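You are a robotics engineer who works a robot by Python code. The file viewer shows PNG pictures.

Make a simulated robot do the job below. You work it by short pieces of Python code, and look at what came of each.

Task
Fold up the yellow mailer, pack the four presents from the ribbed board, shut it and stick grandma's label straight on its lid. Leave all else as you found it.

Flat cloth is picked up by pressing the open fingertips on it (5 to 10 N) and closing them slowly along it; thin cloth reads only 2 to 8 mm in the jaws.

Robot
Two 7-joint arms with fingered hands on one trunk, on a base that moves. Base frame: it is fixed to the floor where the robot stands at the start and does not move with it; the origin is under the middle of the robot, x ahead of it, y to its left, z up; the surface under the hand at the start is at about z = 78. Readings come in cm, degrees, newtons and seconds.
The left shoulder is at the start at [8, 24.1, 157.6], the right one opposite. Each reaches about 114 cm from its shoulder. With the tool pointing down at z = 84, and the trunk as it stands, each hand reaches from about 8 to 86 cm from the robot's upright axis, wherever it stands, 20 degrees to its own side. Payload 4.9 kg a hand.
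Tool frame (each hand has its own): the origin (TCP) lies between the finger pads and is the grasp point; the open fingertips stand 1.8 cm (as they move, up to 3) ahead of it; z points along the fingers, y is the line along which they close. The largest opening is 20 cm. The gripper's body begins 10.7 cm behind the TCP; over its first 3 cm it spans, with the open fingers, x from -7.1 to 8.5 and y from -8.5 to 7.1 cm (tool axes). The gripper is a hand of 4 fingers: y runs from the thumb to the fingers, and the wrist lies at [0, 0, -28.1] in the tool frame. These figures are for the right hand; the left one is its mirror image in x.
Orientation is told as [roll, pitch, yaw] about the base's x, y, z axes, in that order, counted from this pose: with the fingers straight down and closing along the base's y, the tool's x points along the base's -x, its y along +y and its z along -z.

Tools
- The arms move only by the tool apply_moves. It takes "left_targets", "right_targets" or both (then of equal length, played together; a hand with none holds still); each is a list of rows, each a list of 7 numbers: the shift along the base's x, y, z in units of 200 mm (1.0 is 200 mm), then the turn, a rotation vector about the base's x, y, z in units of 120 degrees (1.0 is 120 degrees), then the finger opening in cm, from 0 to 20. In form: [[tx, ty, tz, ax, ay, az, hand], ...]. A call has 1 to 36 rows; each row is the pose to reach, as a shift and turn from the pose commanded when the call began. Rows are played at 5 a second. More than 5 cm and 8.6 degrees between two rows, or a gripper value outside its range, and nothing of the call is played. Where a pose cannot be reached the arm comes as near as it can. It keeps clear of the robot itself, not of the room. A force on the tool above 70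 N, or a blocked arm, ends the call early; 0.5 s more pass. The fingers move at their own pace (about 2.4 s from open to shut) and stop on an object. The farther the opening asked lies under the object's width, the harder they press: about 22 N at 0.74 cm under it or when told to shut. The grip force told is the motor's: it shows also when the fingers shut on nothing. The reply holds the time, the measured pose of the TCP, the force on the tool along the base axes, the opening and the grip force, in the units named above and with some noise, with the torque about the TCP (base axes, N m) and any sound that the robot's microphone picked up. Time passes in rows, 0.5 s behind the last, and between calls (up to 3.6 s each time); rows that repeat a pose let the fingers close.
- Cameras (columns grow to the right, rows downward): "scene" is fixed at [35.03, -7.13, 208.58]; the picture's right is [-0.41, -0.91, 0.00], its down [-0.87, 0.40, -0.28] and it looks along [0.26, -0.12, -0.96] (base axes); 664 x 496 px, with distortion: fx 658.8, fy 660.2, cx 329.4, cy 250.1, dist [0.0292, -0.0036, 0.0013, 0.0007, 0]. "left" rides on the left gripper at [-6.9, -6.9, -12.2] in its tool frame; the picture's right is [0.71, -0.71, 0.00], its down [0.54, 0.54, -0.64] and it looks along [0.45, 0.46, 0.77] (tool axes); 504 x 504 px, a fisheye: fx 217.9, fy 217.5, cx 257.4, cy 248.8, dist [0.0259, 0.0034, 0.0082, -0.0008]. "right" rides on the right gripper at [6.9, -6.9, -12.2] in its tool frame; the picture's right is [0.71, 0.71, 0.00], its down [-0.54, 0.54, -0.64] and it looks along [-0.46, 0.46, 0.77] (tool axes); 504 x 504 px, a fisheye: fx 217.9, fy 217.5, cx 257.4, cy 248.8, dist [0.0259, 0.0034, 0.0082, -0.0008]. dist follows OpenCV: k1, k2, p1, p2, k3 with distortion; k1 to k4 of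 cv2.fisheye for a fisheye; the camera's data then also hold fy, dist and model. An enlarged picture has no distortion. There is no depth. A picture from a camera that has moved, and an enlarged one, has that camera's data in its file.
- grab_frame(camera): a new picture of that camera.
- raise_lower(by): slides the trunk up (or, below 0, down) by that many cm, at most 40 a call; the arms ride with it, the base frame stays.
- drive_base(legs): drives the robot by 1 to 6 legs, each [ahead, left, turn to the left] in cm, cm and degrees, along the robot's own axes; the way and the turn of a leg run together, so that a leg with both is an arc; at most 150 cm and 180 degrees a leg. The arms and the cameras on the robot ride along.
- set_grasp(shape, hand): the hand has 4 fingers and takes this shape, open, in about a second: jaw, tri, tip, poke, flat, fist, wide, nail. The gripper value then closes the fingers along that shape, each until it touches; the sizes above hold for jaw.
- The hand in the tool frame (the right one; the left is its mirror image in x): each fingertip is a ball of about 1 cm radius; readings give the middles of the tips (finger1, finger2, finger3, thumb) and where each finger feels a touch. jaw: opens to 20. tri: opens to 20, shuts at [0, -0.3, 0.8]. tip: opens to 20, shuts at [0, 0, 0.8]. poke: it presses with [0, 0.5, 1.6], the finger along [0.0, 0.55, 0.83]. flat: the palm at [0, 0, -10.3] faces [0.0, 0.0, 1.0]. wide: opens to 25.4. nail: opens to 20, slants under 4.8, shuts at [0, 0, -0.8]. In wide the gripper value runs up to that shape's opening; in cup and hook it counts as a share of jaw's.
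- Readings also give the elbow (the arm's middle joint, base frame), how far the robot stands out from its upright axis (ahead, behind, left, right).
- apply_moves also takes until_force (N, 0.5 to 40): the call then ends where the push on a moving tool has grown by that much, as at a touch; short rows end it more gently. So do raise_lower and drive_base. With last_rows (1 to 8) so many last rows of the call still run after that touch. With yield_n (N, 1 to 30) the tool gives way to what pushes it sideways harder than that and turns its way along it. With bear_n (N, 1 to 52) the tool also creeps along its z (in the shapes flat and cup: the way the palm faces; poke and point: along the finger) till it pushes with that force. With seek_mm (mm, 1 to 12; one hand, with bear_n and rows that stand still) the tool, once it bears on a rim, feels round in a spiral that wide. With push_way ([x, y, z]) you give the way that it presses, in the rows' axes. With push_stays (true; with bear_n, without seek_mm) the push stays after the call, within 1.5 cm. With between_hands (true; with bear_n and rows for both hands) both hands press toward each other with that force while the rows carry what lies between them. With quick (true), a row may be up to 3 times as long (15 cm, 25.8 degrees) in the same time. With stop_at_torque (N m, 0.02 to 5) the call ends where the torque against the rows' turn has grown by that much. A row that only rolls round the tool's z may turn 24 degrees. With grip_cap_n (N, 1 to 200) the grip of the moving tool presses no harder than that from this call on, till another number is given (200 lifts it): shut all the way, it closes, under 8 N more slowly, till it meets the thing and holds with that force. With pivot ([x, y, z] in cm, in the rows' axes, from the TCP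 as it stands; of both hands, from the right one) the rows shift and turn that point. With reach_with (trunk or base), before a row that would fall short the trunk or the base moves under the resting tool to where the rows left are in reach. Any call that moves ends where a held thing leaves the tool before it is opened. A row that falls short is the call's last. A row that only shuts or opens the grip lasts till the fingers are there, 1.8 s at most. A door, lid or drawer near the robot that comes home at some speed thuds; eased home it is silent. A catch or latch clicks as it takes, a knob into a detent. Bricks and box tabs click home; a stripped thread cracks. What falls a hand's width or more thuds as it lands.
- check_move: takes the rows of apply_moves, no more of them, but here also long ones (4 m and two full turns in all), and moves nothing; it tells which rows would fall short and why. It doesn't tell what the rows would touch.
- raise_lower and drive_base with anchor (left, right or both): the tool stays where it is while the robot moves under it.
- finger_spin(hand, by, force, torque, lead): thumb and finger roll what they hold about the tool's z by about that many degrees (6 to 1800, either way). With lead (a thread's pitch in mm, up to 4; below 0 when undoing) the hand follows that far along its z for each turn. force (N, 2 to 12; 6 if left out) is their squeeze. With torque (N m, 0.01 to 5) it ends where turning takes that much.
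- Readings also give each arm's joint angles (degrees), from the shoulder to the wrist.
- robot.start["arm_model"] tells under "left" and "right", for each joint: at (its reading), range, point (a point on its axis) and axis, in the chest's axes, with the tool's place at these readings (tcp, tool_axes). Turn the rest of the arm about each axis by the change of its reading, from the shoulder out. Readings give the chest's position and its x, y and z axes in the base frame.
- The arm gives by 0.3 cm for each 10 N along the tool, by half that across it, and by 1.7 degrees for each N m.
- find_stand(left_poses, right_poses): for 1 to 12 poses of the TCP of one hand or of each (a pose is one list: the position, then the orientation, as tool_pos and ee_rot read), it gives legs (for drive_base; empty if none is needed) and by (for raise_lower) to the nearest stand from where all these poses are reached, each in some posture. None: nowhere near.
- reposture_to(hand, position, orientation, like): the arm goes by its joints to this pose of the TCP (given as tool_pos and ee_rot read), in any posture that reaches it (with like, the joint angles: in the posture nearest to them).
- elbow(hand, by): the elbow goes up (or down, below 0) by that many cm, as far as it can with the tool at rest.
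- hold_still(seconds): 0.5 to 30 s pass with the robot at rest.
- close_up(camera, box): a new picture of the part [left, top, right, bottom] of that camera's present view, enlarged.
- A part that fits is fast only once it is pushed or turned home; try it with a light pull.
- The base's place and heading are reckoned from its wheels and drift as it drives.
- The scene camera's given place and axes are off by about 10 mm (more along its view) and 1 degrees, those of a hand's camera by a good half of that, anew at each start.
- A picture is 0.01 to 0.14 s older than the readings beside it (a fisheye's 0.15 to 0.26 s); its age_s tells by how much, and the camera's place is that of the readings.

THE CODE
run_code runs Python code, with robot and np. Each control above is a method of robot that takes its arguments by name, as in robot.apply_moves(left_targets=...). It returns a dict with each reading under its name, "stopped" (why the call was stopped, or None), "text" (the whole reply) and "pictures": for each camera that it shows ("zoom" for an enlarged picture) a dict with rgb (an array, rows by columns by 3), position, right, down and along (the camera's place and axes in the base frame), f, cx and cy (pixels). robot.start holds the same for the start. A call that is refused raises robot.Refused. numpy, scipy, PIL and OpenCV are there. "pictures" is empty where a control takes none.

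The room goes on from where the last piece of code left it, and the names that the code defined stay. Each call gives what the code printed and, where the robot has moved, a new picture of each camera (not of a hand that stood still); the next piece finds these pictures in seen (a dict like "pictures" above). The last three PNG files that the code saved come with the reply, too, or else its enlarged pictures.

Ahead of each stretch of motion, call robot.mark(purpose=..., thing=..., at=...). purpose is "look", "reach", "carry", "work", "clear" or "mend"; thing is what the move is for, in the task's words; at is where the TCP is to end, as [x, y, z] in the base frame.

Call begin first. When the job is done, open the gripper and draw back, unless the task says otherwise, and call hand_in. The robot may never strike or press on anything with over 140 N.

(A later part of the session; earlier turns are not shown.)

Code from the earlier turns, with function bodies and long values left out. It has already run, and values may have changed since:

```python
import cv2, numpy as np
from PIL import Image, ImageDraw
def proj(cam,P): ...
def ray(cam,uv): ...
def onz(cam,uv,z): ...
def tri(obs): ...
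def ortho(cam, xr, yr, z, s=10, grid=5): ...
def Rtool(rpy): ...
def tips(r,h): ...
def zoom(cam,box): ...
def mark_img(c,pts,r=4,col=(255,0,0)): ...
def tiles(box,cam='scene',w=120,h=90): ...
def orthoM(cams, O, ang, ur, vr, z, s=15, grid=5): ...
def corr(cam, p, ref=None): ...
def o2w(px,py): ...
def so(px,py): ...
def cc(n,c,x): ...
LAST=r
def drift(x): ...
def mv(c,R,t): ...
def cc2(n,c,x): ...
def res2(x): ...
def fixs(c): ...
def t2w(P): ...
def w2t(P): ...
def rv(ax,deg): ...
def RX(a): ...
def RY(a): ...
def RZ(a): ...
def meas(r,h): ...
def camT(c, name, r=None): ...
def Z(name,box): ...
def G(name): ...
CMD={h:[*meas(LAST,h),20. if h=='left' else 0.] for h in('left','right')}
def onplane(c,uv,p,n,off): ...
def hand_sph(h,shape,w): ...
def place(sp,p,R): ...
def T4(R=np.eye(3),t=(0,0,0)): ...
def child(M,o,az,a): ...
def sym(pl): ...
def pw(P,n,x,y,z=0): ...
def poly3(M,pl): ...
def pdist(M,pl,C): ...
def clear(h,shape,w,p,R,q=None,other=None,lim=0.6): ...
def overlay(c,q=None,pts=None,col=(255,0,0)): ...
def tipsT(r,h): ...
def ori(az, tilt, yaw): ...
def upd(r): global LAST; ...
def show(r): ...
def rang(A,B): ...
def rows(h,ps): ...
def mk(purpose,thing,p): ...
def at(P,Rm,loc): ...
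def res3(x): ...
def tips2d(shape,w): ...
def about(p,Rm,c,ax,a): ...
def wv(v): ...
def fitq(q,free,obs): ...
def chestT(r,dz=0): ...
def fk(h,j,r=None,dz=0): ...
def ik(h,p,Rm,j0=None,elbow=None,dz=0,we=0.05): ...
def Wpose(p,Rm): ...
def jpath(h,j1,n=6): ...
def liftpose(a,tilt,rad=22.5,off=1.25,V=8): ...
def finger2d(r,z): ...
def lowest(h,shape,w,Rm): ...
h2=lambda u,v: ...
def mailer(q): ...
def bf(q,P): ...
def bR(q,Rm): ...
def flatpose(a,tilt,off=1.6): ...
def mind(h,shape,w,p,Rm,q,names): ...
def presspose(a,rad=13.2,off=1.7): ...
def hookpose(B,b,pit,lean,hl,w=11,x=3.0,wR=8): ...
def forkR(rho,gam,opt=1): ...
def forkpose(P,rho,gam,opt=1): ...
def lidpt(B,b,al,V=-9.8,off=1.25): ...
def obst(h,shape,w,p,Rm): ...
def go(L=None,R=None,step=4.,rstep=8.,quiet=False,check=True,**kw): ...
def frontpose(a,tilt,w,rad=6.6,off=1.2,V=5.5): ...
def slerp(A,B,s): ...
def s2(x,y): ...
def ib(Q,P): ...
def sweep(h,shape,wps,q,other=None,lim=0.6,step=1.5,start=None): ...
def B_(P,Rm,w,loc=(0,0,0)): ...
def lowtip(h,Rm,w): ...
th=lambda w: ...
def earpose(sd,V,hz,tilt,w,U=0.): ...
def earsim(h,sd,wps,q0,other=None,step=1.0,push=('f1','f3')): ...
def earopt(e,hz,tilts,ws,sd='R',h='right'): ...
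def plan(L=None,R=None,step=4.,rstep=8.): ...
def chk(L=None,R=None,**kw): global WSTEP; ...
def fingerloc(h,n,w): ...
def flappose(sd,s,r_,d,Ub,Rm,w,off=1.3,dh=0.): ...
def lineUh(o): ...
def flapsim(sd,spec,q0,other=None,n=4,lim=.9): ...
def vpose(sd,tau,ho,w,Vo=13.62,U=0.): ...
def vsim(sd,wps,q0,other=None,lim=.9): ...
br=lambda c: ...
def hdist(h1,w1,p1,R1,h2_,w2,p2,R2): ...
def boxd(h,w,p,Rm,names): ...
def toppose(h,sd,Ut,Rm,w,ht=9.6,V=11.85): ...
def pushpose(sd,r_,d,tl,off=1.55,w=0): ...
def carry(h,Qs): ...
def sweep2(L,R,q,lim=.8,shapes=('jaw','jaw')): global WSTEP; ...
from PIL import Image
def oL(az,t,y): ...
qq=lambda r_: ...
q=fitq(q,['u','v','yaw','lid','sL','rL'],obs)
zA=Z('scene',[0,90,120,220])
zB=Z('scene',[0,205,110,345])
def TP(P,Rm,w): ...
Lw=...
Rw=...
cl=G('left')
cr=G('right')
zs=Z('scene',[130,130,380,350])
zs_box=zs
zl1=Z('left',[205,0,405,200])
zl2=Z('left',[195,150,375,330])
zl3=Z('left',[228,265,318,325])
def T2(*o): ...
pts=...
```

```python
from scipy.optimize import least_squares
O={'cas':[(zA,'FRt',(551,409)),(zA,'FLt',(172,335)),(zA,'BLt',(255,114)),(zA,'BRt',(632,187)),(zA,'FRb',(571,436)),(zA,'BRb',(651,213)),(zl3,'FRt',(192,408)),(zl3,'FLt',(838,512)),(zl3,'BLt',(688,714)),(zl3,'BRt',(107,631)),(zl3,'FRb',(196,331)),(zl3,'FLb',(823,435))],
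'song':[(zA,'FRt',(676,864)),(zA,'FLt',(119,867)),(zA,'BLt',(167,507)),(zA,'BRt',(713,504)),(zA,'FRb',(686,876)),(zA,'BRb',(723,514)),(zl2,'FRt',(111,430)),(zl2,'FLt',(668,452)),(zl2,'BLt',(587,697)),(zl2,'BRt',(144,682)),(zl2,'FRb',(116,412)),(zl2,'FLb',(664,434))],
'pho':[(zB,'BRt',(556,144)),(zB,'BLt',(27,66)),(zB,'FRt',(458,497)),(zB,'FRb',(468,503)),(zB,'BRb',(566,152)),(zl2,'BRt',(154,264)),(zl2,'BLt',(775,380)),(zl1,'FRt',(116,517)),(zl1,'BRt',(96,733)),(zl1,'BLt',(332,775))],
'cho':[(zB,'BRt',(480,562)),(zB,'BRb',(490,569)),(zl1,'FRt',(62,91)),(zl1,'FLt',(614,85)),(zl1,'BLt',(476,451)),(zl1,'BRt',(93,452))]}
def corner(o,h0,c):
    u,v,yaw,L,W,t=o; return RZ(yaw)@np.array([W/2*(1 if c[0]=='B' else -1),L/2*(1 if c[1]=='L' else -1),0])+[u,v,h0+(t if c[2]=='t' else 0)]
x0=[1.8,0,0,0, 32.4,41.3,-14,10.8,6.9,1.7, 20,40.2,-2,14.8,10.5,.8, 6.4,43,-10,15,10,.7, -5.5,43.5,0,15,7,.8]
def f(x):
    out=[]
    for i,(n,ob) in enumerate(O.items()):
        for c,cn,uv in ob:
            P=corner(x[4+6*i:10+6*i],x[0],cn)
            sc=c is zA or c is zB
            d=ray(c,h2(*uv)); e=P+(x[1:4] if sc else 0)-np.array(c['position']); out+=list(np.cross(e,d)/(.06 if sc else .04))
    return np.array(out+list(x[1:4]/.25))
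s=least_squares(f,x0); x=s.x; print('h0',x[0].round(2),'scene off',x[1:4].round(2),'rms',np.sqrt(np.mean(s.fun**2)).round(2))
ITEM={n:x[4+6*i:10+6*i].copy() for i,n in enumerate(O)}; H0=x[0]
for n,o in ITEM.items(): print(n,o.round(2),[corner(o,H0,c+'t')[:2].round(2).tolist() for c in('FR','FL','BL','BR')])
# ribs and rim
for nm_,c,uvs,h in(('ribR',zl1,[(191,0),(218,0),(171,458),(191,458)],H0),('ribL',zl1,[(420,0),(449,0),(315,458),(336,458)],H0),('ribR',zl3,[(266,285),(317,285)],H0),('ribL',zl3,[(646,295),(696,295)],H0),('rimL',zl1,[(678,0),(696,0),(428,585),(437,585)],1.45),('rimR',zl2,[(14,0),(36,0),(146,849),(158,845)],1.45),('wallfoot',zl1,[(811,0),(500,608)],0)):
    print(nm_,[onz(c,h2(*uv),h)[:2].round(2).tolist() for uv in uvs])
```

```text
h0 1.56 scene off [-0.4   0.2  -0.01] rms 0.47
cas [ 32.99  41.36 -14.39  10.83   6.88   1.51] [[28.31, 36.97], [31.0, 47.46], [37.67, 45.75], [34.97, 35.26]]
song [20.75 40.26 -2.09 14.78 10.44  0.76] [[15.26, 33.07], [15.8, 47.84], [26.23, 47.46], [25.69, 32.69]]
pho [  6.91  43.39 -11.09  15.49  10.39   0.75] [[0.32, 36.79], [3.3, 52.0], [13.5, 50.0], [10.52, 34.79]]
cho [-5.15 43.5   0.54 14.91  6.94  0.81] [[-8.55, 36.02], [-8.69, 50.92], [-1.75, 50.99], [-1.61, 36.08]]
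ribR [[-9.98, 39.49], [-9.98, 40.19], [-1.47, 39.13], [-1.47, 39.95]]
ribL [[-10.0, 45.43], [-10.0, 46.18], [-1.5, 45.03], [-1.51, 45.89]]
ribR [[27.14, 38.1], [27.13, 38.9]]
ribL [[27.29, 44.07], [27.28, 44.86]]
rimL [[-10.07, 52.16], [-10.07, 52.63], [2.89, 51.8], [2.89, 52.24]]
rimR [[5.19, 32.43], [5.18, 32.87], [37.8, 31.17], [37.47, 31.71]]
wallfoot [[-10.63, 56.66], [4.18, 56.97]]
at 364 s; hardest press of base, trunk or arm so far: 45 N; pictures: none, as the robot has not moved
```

```python
zr=Z('right',[190,130,380,350]); 
zb_=zs_box
obs=[(zb_,('sL',7.97,-8.15),h2(391,370)),(zb_,('sL',7.97,8.15),h2(388,733)),(zb_,('sR',7.97,8.15),h2(972,343)),(zb_,('sR',7.97,-8.15),h2(990,706)),(zb_,('sL',0,8.15),h2(421,772)),(zb_,('sR',0,-8.15),h2(990,744)),
(zb_,('F',7.87,-12.2),h2(400,740)),(zb_,('F',7.87,12.2),h2(978,717)),(zb_,('lid',15.6,11.4),h2(346,177)),(zb_,('lid',15.6,-11.4),h2(937,151)),(zb_,('B',7.87,12.2),h2(401,359)),(zb_,('B',7.87,-12.2),h2(963,339)),
(zb_,('wL',6.95,-12.5),h2(190,226)),(zb_,('wL',6.95,-6.8),h2(218,290)),(zb_,('wR',6.95,12.5),h2(1109,220)),(zb_,('wR',6.95,6.8),h2(1105,290))]
q=fitq(q,['u','v','yaw','F','B','lid','wL','wR','sL','sR'],obs); Q={x_:q[x_] for x_ in('u','v','yaw')}
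overlay(dict(zr,rgb=np.array(br(zr))),q).resize((1008,1008),Image.LANCZOS).save('a.png')
for hh,w in((1.45,16.0),(2.2,16.0),(2.2,17),(3.0,17)):
    p,Rm,_=B_([0,0,hh],ori(0,0,-135),w,(0,0,.8)); print(hh,w,clear('left','jaw',w,p,Rm,q,None,.9))
```

```text
{'u': 1.99, 'v': -2.98, 'yaw': 0.18, 'F': 86.6, 'B': 86.99, 'lid': -3.99, 'wL': -0.05, 'wR': 13.55, 'sL': 88.76, 'sR': 88.51} rms 1.02
1.45 16.0 ['table/f1tip 0.4', 'base/f1tip 0.3', 'base/f2tip 0.3', 'base/f3tip 0.3', 'base/thtip 0.3', 'F/f12 0.4', 'F/th2 0.4', 'B/f22 0.3', 'B/f32 0.3', 'lid/f21 0.4', 'lid/f31 0.4']
2.2 16.0 ['F/f12 0.4', 'F/th2 0.4', 'B/f22 0.4', 'B/f32 0.4', 'lid/f21 0.4', 'lid/f31 0.4']
2.2 17 ['F/f12 0.1', 'F/th2 0.1', 'B/f22 0.1', 'B/f32 0.1', 'lid/f21 0.3', 'lid/f31 0.3']
3.0 17 ['F/f12 0.2', 'F/th2 0.2', 'B/f22 0.1', 'B/f32 0.1', 'lid/f21 0.4', 'lid/f31 0.4']
at 364 s; hardest press of base, trunk or arm so far: 45 N; pictures: a.png
```

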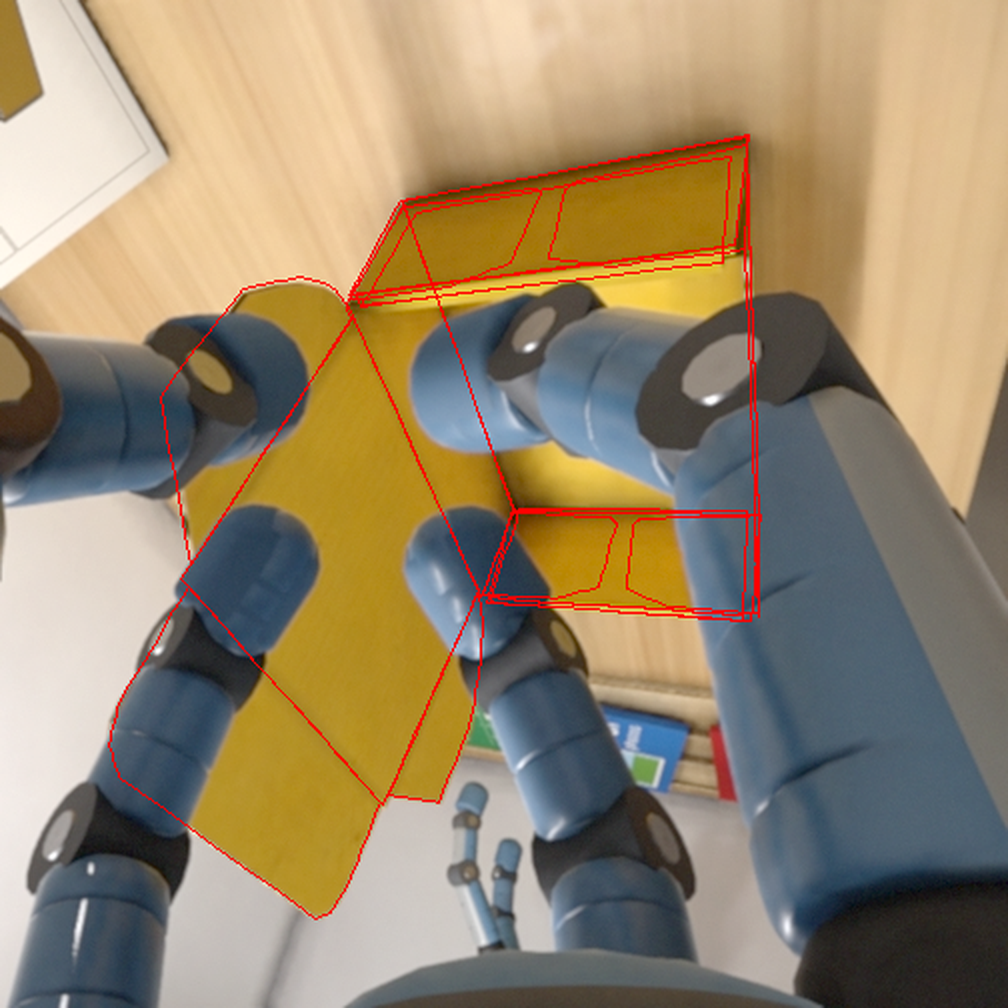

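```python
def gpose(n,h,w,dV=0.,dU=0.):
    o=ITEM[n]; P=RZ(o[2])@np.array([dU,dV,0.])+[o[0],o[1],h]; return TP(P,ori(0,0,-135+o[2]),w)
def show_items(c,names,scale=2,extra=None):
    I=br(c).resize((c['rgb'].shape[1]*scale,c['rgb'].shape[0]*scale),Image.LANCZOS); D=ImageDraw.Draw(I)
    for n in names:
        P=np.array([corner(ITEM[n],H0,x_+'t') for x_ in('FR','FL','BL','BR','FR')]); P=np.vstack([np.linspace(P[i],P[i+1],8) for i in range(4)]); D.line([tuple(u) for u in proj(c,P)*scale],fill=(0,255,255))
    if extra is not None:
        for P in extra:
            a=np.linspace(0,2*np.pi,25); D.line([tuple(u) for u in proj(c,P+1.15*np.stack([np.cos(a),np.sin(a),0*a],1))*scale],fill=(255,255,0))
    return I
g1=gpose('cho',4.4,11.7,dV=2.5)
mk('reach','chocolate',gpose('cho',2.05,11.7,dV=2.5)[0])
r=go(L=[gpose('cho',8,13,dV=1.2,dU=4),g1],step=3.5)
T=tipsT(r,'left'); print(T.round(2))
E_=T.copy(); E_[:,2]=2.1
zl=Z('left',[130,110,385,330]); show_items(zl,['cho','pho'],2,E_).save('a.png')
```

```text
t 366.5 stopped: None trunk 149.69
left jaw p [-5.1  45.92  5.34] z [ 0.  0. -1.] y [ 0.71 -0.7   0.  ] F [-0.47 -0.72  0.  ] w 11.66 g 0.0 
    j [34.1, 2.2, -6.3, 102.2, 0.2, -104.1, -72.1] elbow [-41.63  26.8   27.22]
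right jaw p [ -1.24 -24.2   27.79] z [ 0.38  0.14 -0.91] y [-0.42  0.91 -0.03] F [-0.19 -1.15  0.  ] w 3.63 g 0.1 
    j [20.2, -1.7, -13.5, 137.3, 11.2, -113.6, -115.4] elbow [-43.77 -24.2   26.97]
  > left joints allow a turn about the tool's z of: [100.0, -240.0]
  > hardest press of base, trunk or arm so far: 45 N
[[ -9.87  41.05   4.55]
 [ -0.17  41.12   4.47]
 [ -0.4   50.7    4.58]
 [-10.    50.65   4.57]]
at 367 s; hardest press of base, trunk or arm so far: 45 N; pictures: scene, left, a.png
```

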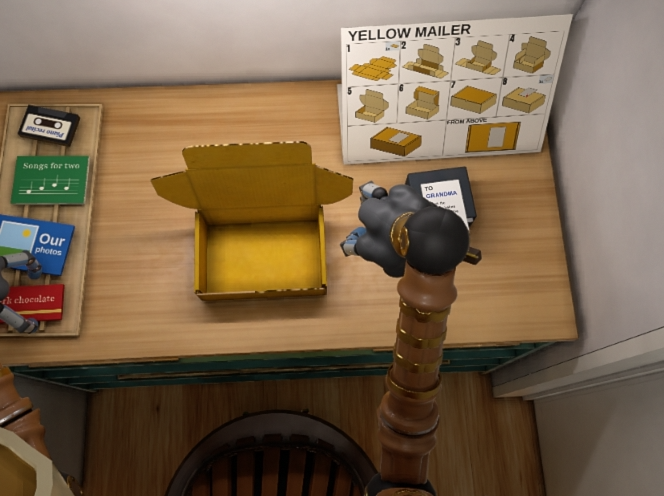

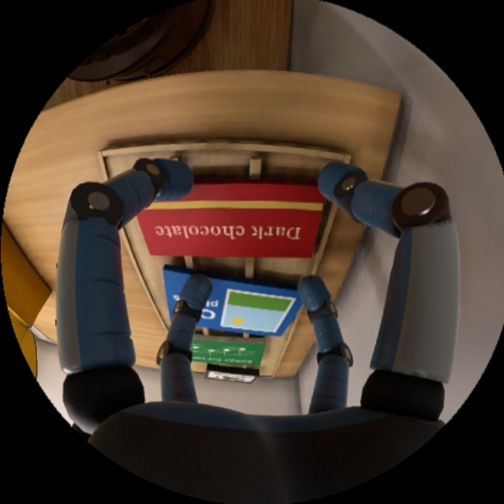

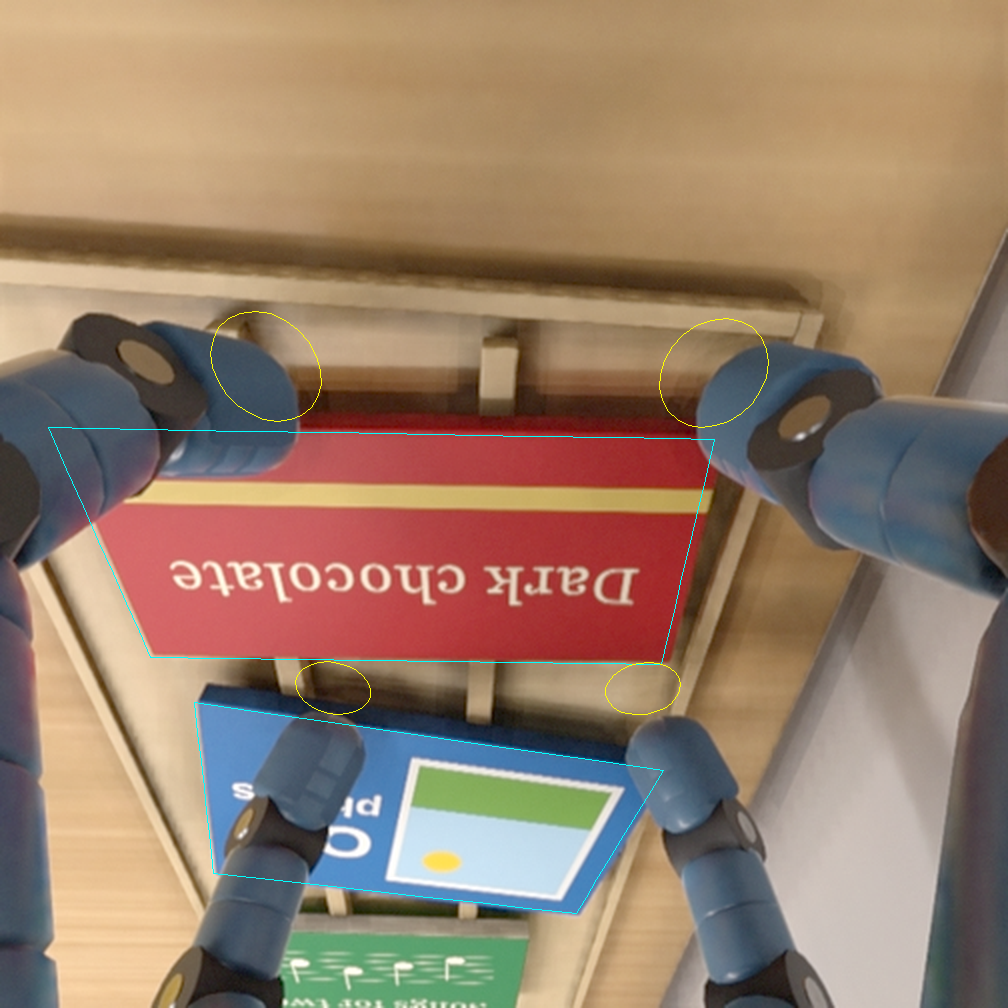

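```python
g2=gpose('cho',2.9,11.7,dV=2.85,dU=.03); g3=gpose('cho',1.85,11.7,dV=2.85,dU=.03)
r=go(L=[g2,g3],step=[1.5,.35],until_force=3)
print(tipsT(r,'left').round(2))
zl=Z('left',[130,110,385,330]); show_items(zl,['cho','pho'],2).save('a.png')
```

```text
t 368.4 stopped: stopped in row 5 (left hand): the force on the tool changed by as much as was asked; the commanded pose now lies on the row's line, as far along as the tool got trunk 149.68
left jaw p [-5.14 46.33  3.05] z [ 0.  0. -1.] y [ 0.71 -0.7   0.  ] F [0.6  0.67 0.4 ] w 11.66 g 0.2 
    j [34.2, 2.0, -5.9, 99.4, 0.2, -101.2, -72.6] elbow [-41.71  26.65  27.04]
right jaw p [ -1.22 -24.19  27.78] z [ 0.38  0.14 -0.91] y [-0.42  0.91 -0.03] F [-0.41 -0.59  0.5 ] w 3.63 g 0.0 
    j [20.2, -1.7, -13.5, 137.2, 11.2, -113.6, -115.4] elbow [-43.77 -24.2   26.97]
  > left joints allow a turn about the tool's z of: [100.0, -240.0]
  > hardest press of base, trunk or arm so far: 45 N
  > stopped in row 5 (left hand): the force on the tool changed by as much as was asked; the commanded pose now lies on the row's line, as far along as the tool got
[[ -9.92  41.46   2.27]
 [ -0.21  41.53   2.18]
 [ -0.45  51.11   2.27]
 [-10.06  51.11   2.22]]
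at 368 s; hardest press of base, trunk or arm so far: 45 N; pictures: scene, left, a.png
```

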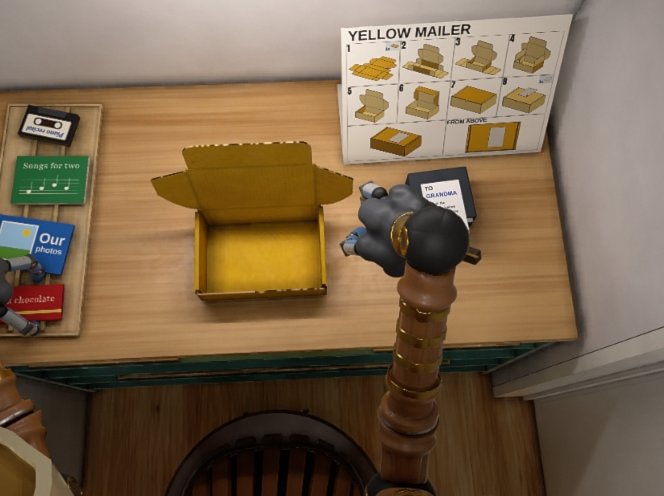

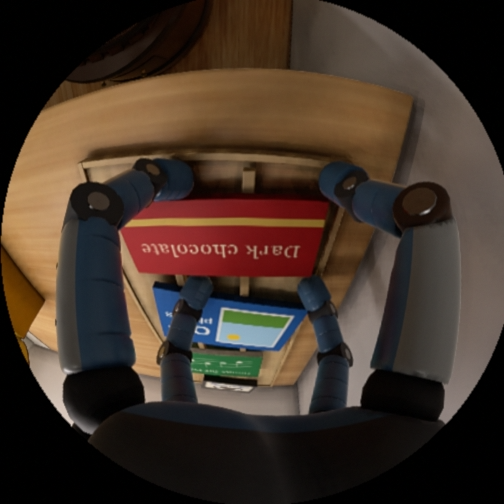

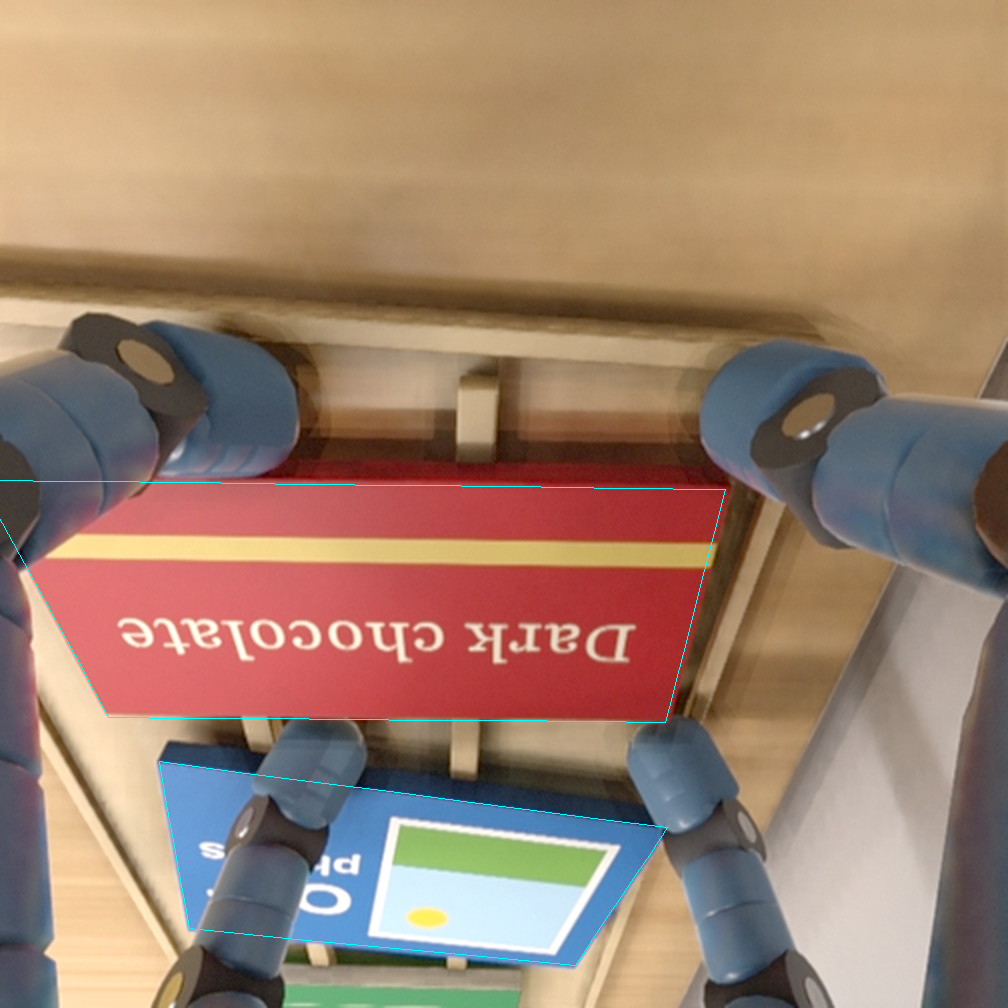

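```python
p,Rm,w=CMD['left']; p1=p+[0,-.12,-.14]
WSTEP=100
r=go(L=[(p1,Rm,11.7),(p1,Rm,9.8),(p1,Rm,9.8),(p1,Rm,9.8)],grip_cap_n=12)
WSTEP=1.
print(tipsT(r,'left').round(2))
zl=Z('left',[130,110,385,330]); show_items(zl,['cho','pho'],2).save('a.png')
```

```text
t 370.5 stopped: None trunk 149.69
left jaw p [-5.14 46.25  2.89] z [ 0.  0. -1.] y [ 0.71 -0.7   0.  ] F [-0.39 -0.37 -0.8 ] w 9.98 g 6.2 
    j [34.1, 1.9, -5.9, 99.3, 0.2, -100.9, -72.5] elbow [-42.13  26.64  27.39]
right jaw p [ -1.23 -24.2   27.78] z [ 0.38  0.14 -0.91] y [-0.42  0.91 -0.03] F [-0.32 -0.02  0.4 ] w 3.63 g 0.0 
    j [20.2, -1.7, -13.5, 137.2, 11.2, -113.6, -115.4] elbow [-43.77 -24.2   26.97]
  > left_mean force: [0.04, 0.23, 0.06]
  > left_touch: [[-5.4, 0.36, 0.79], [-0.38, 5.11, 0.73], [5.22, -0.29, 0.84], [0.45, -5.46, 0.82]]
  > right_mean force: [0.0, -0.08, 0.1]
  > left joints allow a turn about the tool's z of: [100.0, -240.0]
  > hardest press of base, trunk or arm so far: 45 N
[[-9.53 42.19  2.03]
 [-0.98 42.44  2.08]
 [-1.01 50.2   2.16]
 [-9.44 50.39  2.09]]
at 370 s; hardest press of base, trunk or arm so far: 45 N; pictures: scene, left, a.png
```

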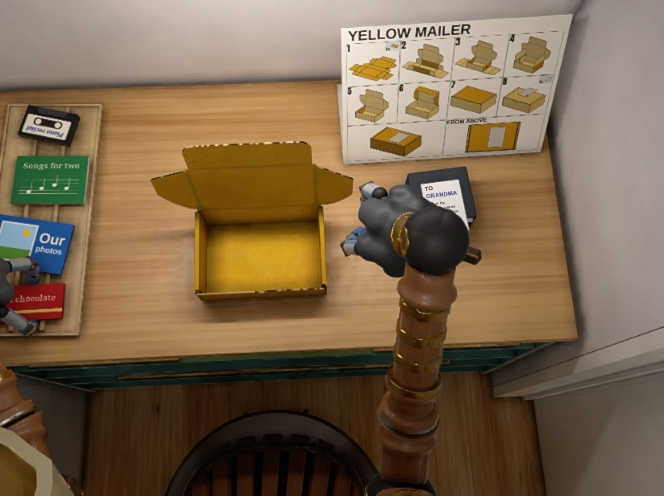

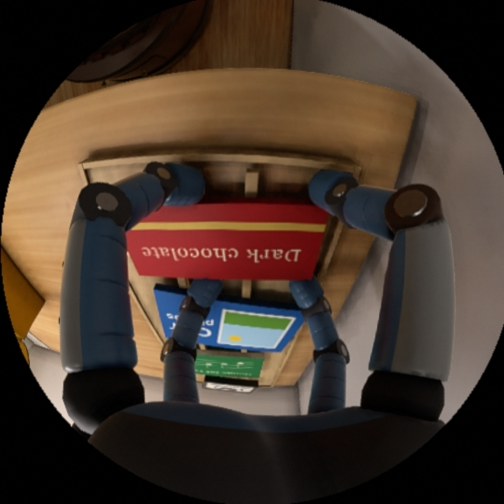

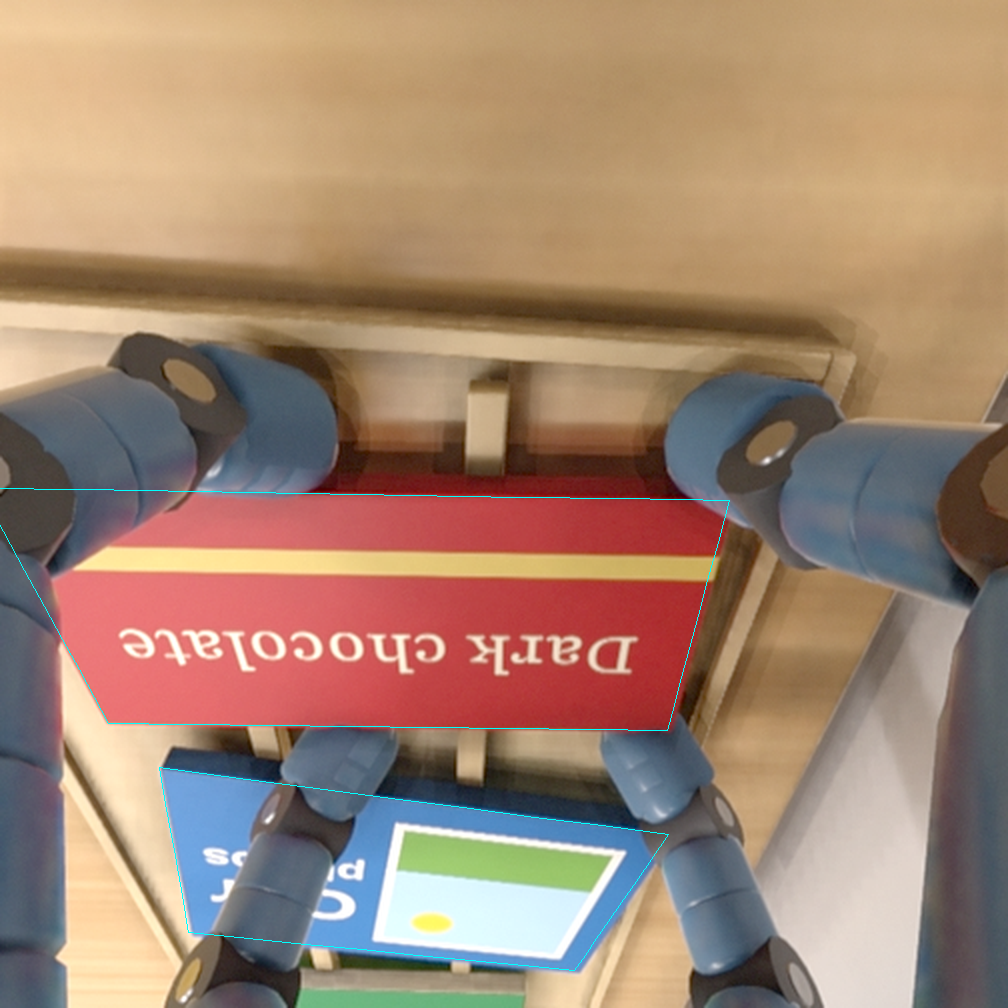

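```python
def held(n):
    p,Rm=meas(LAST,'left'); o=ITEM[n]; c=np.array([o[0],o[1],H0]); return Rm.T@(c-p), Rm.T@RZ(o[2])
def ppose(hd,P,w,dyaw=0):
    Rm=RZ(Q['yaw']+dyaw)@hd[1].T; return at(bf(Q,P),Rm,hd[0]),Rm,w
hd=held('cho'); p,Rm,_=CMD['left']
W=[(p+[0,0,1.2],Rm,9.3),(p+[.3,-1.5,6],Rm,9.3),ppose(hd,[-3,32,11.5],9.3),ppose(hd,[0,5,11.5],9.3),ppose(hd,[.3,.5,9.5],9.3),ppose(hd,[.3,0,2.2],9.3)]
sweep('left','jaw',W,q,('right','jaw',3.5,*CMD['right'][:2]),lim=1.0)
mk('carry','chocolate',ppose(hd,[.3,0,.9],9.3)[0])
r=go(L=W,step=[.8,3,4.5,4.5,3,3])
cl=G('left'); overlay(dict(cl,rgb=np.array(br(cl))),q).resize((1008,1008),Image.LANCZOS).save('b.png'); print(ib(Q,tipsT(r,'left')).round(2))
```

```text
0 [-5.1 46.2  4.1] 9.3 []
1 [-4.8 44.7  8.9] 9.3 []
2 [-1.1 31.8 12.8] 9.3 []
3 [ 2.   4.8 12.8] 9.3 []
4 [ 2.3  0.3 10.8] 9.3 []
5 [ 2.3 -0.2  3.5] 9.3 ['lid/f21 0.8', 'B/f21 1.0']
t 375.6 stopped: None trunk 149.61
left jaw p [ 2.5  -0.17  3.54] z [ 0.  0. -1.] y [ 0.71 -0.7   0.  ] F [-0.06 -0.67 -0.9 ] w 9.96 g 12.3 
    j [-3.4, 12.8, -27.7, 88.4, 5.8, -99.5, -13.2] elbow [-33.32  21.04  28.9 ]
right jaw p [ -1.27 -24.18  27.7 ] z [ 0.38  0.14 -0.91] y [-0.42  0.91 -0.03] F [ 0.15 -0.37  0.3 ] w 3.63 g 0.1 
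    j [20.2, -1.7, -13.5, 137.3, 11.2, -113.6, -115.5] elbow [-43.77 -24.2   26.97]
  > left_touch: [[-5.4, 0.41, 0.78], [-0.26, 5.02, 0.75], [5.24, -0.3, 0.76], [0.57, -5.52, 0.7]]
  > left joints allow a turn about the tool's z of: [210.0, -190.0]
  > hardest press of base, trunk or arm so far: 45 N
[[-3.75 -1.29  2.67]
 [ 4.64 -1.04  2.73]
 [ 4.68  6.7   2.87]
 [-3.69  6.95  2.89]]
at 376 s; hardest press of base, trunk or arm so far: 45 N; pictures: scene, left, b.png
```

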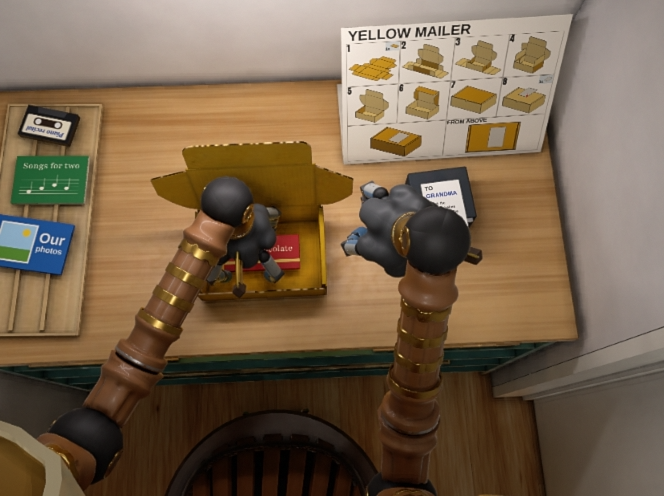

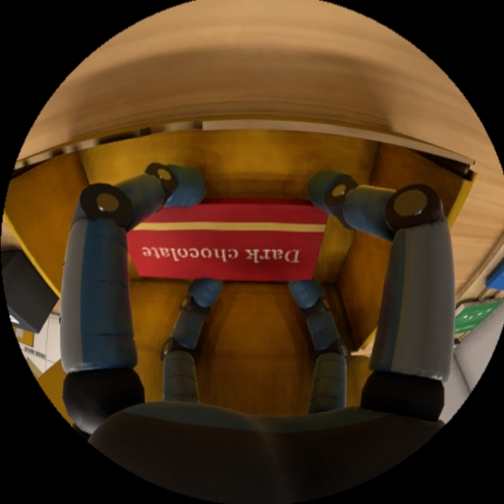

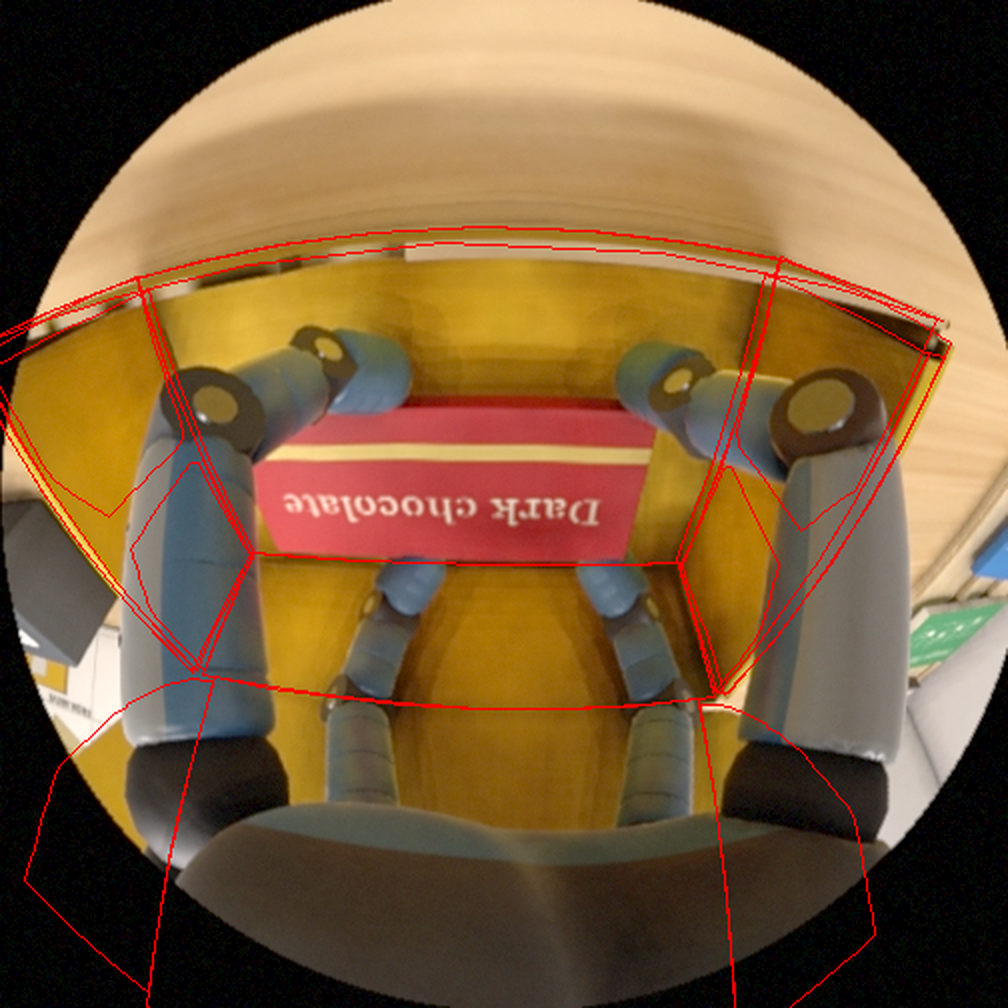

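```python
W=[ppose(hd,[.3,0,.75],9.3)]
r=go(L=W,step=.5,until_force=3,quiet=True); print(r['stopped'],ib(Q,tipsT(r,'left')).round(2),r['left_ft_force'])
p,Rm,_=CMD['left']
mk('clear','chocolate',p+[0,0,10])
WSTEP=.6
r=go(L=[(p,Rm,10.2),(p,Rm,11.3)],quiet=True)
WSTEP=1.
print(r['left_opening'],r.get('left_touch'))
s1=gpose('song',4.2,16.4)
W=[(p+[-.3,0,4],Rm,11.5),(p+[-.8,2,10],Rm,12),TP([3,20,12],ori(0,0,-135),14),TP([14,36,9],ori(0,0,-136.5),16),s1]
sweep('left','jaw',W,q,None,lim=1.0); chk(L=W+[gpose('song',2,16.4)])
mk('reach','song book',gpose('song',2.05,16.4)[0])
r=go(L=W,step=[3,4,4.5,4.5,3.5])
T=tipsT(r,'left'); print(T.round(2)); E_=T.copy(); E_[:,2]=2.1
zl=Z('left',[110,110,405,330]); show_items(zl,['song','pho','cas'],2,E_).save('a.png')
```

```text
stopped in row 3 (left hand): the force on the tool changed by as much as was asked; the commanded pose now lies on the row's line, as far along as the tool got [[-3.98 -1.16  1.49]
 [ 4.36 -0.9   1.41]
 [ 4.4   6.83  1.54]
 [-3.97  7.09  1.57]] [-0.2, -0.5, -0.6]
11.26 [None, [-0.35, 6.6, 1.99], None, None]
0 [ 1.9 -0.   6.2] 11.5 ['lid/f21 0.9']
1 [ 1.4  2.  12.2] 12 []
2 [ 3.  20.  12.8] 14 ['wL/f21 0.7']
3 [14.  36.   9.8] 16 ['wL/f21 -0.7']
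4 [20.7 40.3  5. ] 16.4 []
every row is in reach
t 382.8 stopped: None trunk 149.69
left jaw p [20.82 40.22  4.71] z [-0.01 -0.01 -1.  ] y [ 0.69 -0.73  0.  ] F [ 0.26 -0.11 -0.2 ] w 16.31 g 0.0 
    j [20.1, 33.7, -12.2, 57.6, 7.1, -91.0, -56.6] elbow [-20.01  32.8   36.8 ]
right jaw p [ -1.21 -24.01  27.89] z [ 0.38  0.14 -0.91] y [-0.42  0.91 -0.03] F [0.32 0.56 0.  ] w 3.63 g 0.0 
    j [20.2, -1.8, -13.5, 137.5, 11.2, -113.6, -115.5] elbow [-44.01 -24.32  27.04]
  > left joints allow a turn about the tool's z of: [130.0, -250.0]
  > hardest press of base, trunk or arm so far: 45 N
[[14.13 33.94  3.89]
 [27.05 33.68  3.8 ]
 [27.5  46.47  3.81]
 [14.53 46.89  3.82]]
at 383 s; hardest press of base, trunk or arm so far: 45 N; pictures: scene, left, a.png
```

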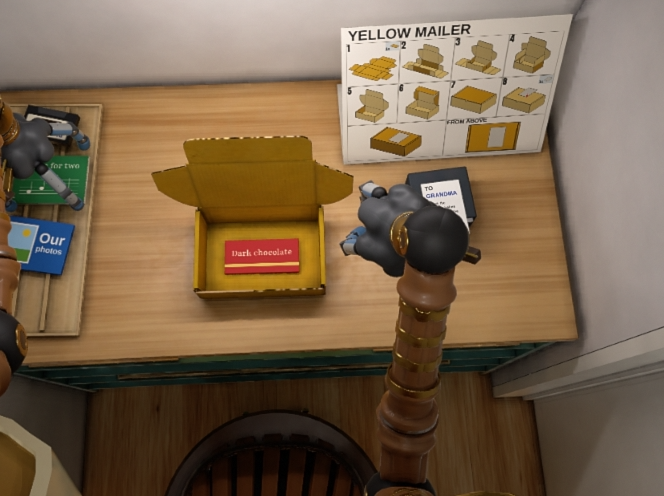

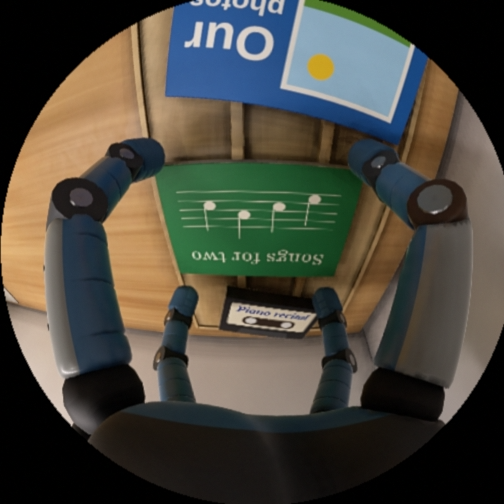

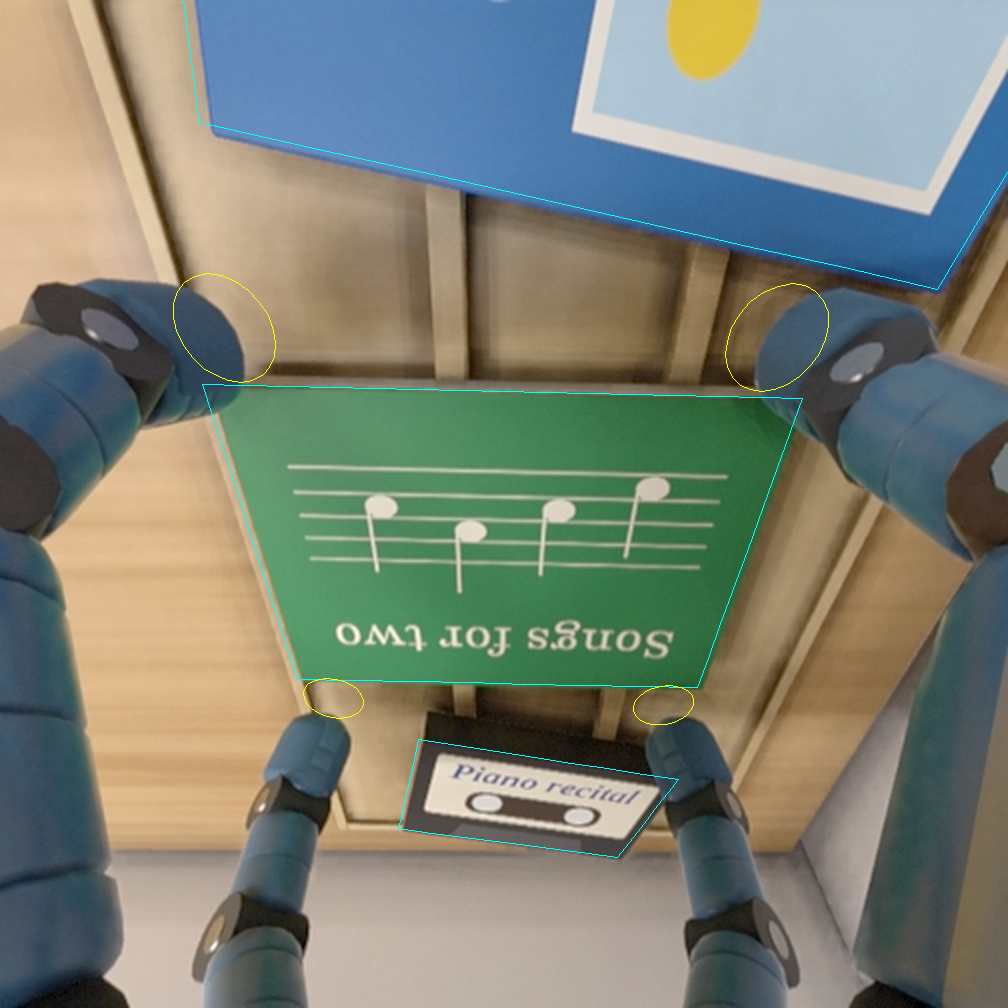

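```python
g3=gpose('song',1.95,16.4)
r=go(L=[gpose('song',2.9,16.4),g3],step=[1.2,.35],until_force=3,quiet=True); print(r['stopped'],tipsT(r,'left').round(2))
p,Rm,w=CMD['left']
if r['stopped']: p=p+[0,0,-.08]
WSTEP=100
r=go(L=[(p,Rm,14.4)]*3,grip_cap_n=14)
WSTEP=1.
print(tipsT(r,'left').round(2))
zl=Z('left',[110,110,405,330]); show_items(zl,['song'],2).save('a.png')
zs=Z('scene',[130,130,380,350]); overlay(zs,q).resize((1328,996),Image.LANCZOS).save('b.png')
```

```text
None [[14.12 33.87  2.16]
 [27.04 33.5   2.08]
 [27.63 46.27  2.21]
 [14.66 46.84  2.07]]
t 386.0 stopped: None trunk 149.59
left jaw p [20.79 40.11  2.93] z [ 0.01  0.   -1.  ] y [ 0.68 -0.73  0.  ] F [1.3  1.59 0.4 ] w 14.78 g 13.6 
    j [19.9, 33.4, -12.4, 55.5, 6.7, -87.9, -56.8] elbow [-19.95  32.51  36.47]
right jaw p [ -1.24 -24.02  27.9 ] z [ 0.38  0.14 -0.91] y [-0.42  0.91 -0.03] F [ 0.05 -0.41 -0.4 ] w 3.63 g 0.1 
    j [20.2, -1.8, -13.5, 137.5, 11.2, -113.6, -115.5] elbow [-44.01 -24.32  27.04]
  > left_mean force: [0.06, 0.34, 0.01]
  > left_touch: [[-7.57, 0.19, 0.92], [-0.19, 7.72, 0.97], [7.7, -0.25, 0.9], [0.53, -7.96, 0.66]]
  > right_mean force: [0.17, -0.03, 0.21]
  > left joints allow a turn about the tool's z of: [130.0, -250.0]
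  > hardest press of base, trunk or arm so far: 45 N
[[14.64 34.84  1.93]
 [26.54 34.27  2.03]
 [26.96 45.53  2.2 ]
 [15.09 46.24  2.15]]
at 386 s; hardest press of base, trunk or arm so far: 45 N; pictures: scene, left, a.png, b.png
```

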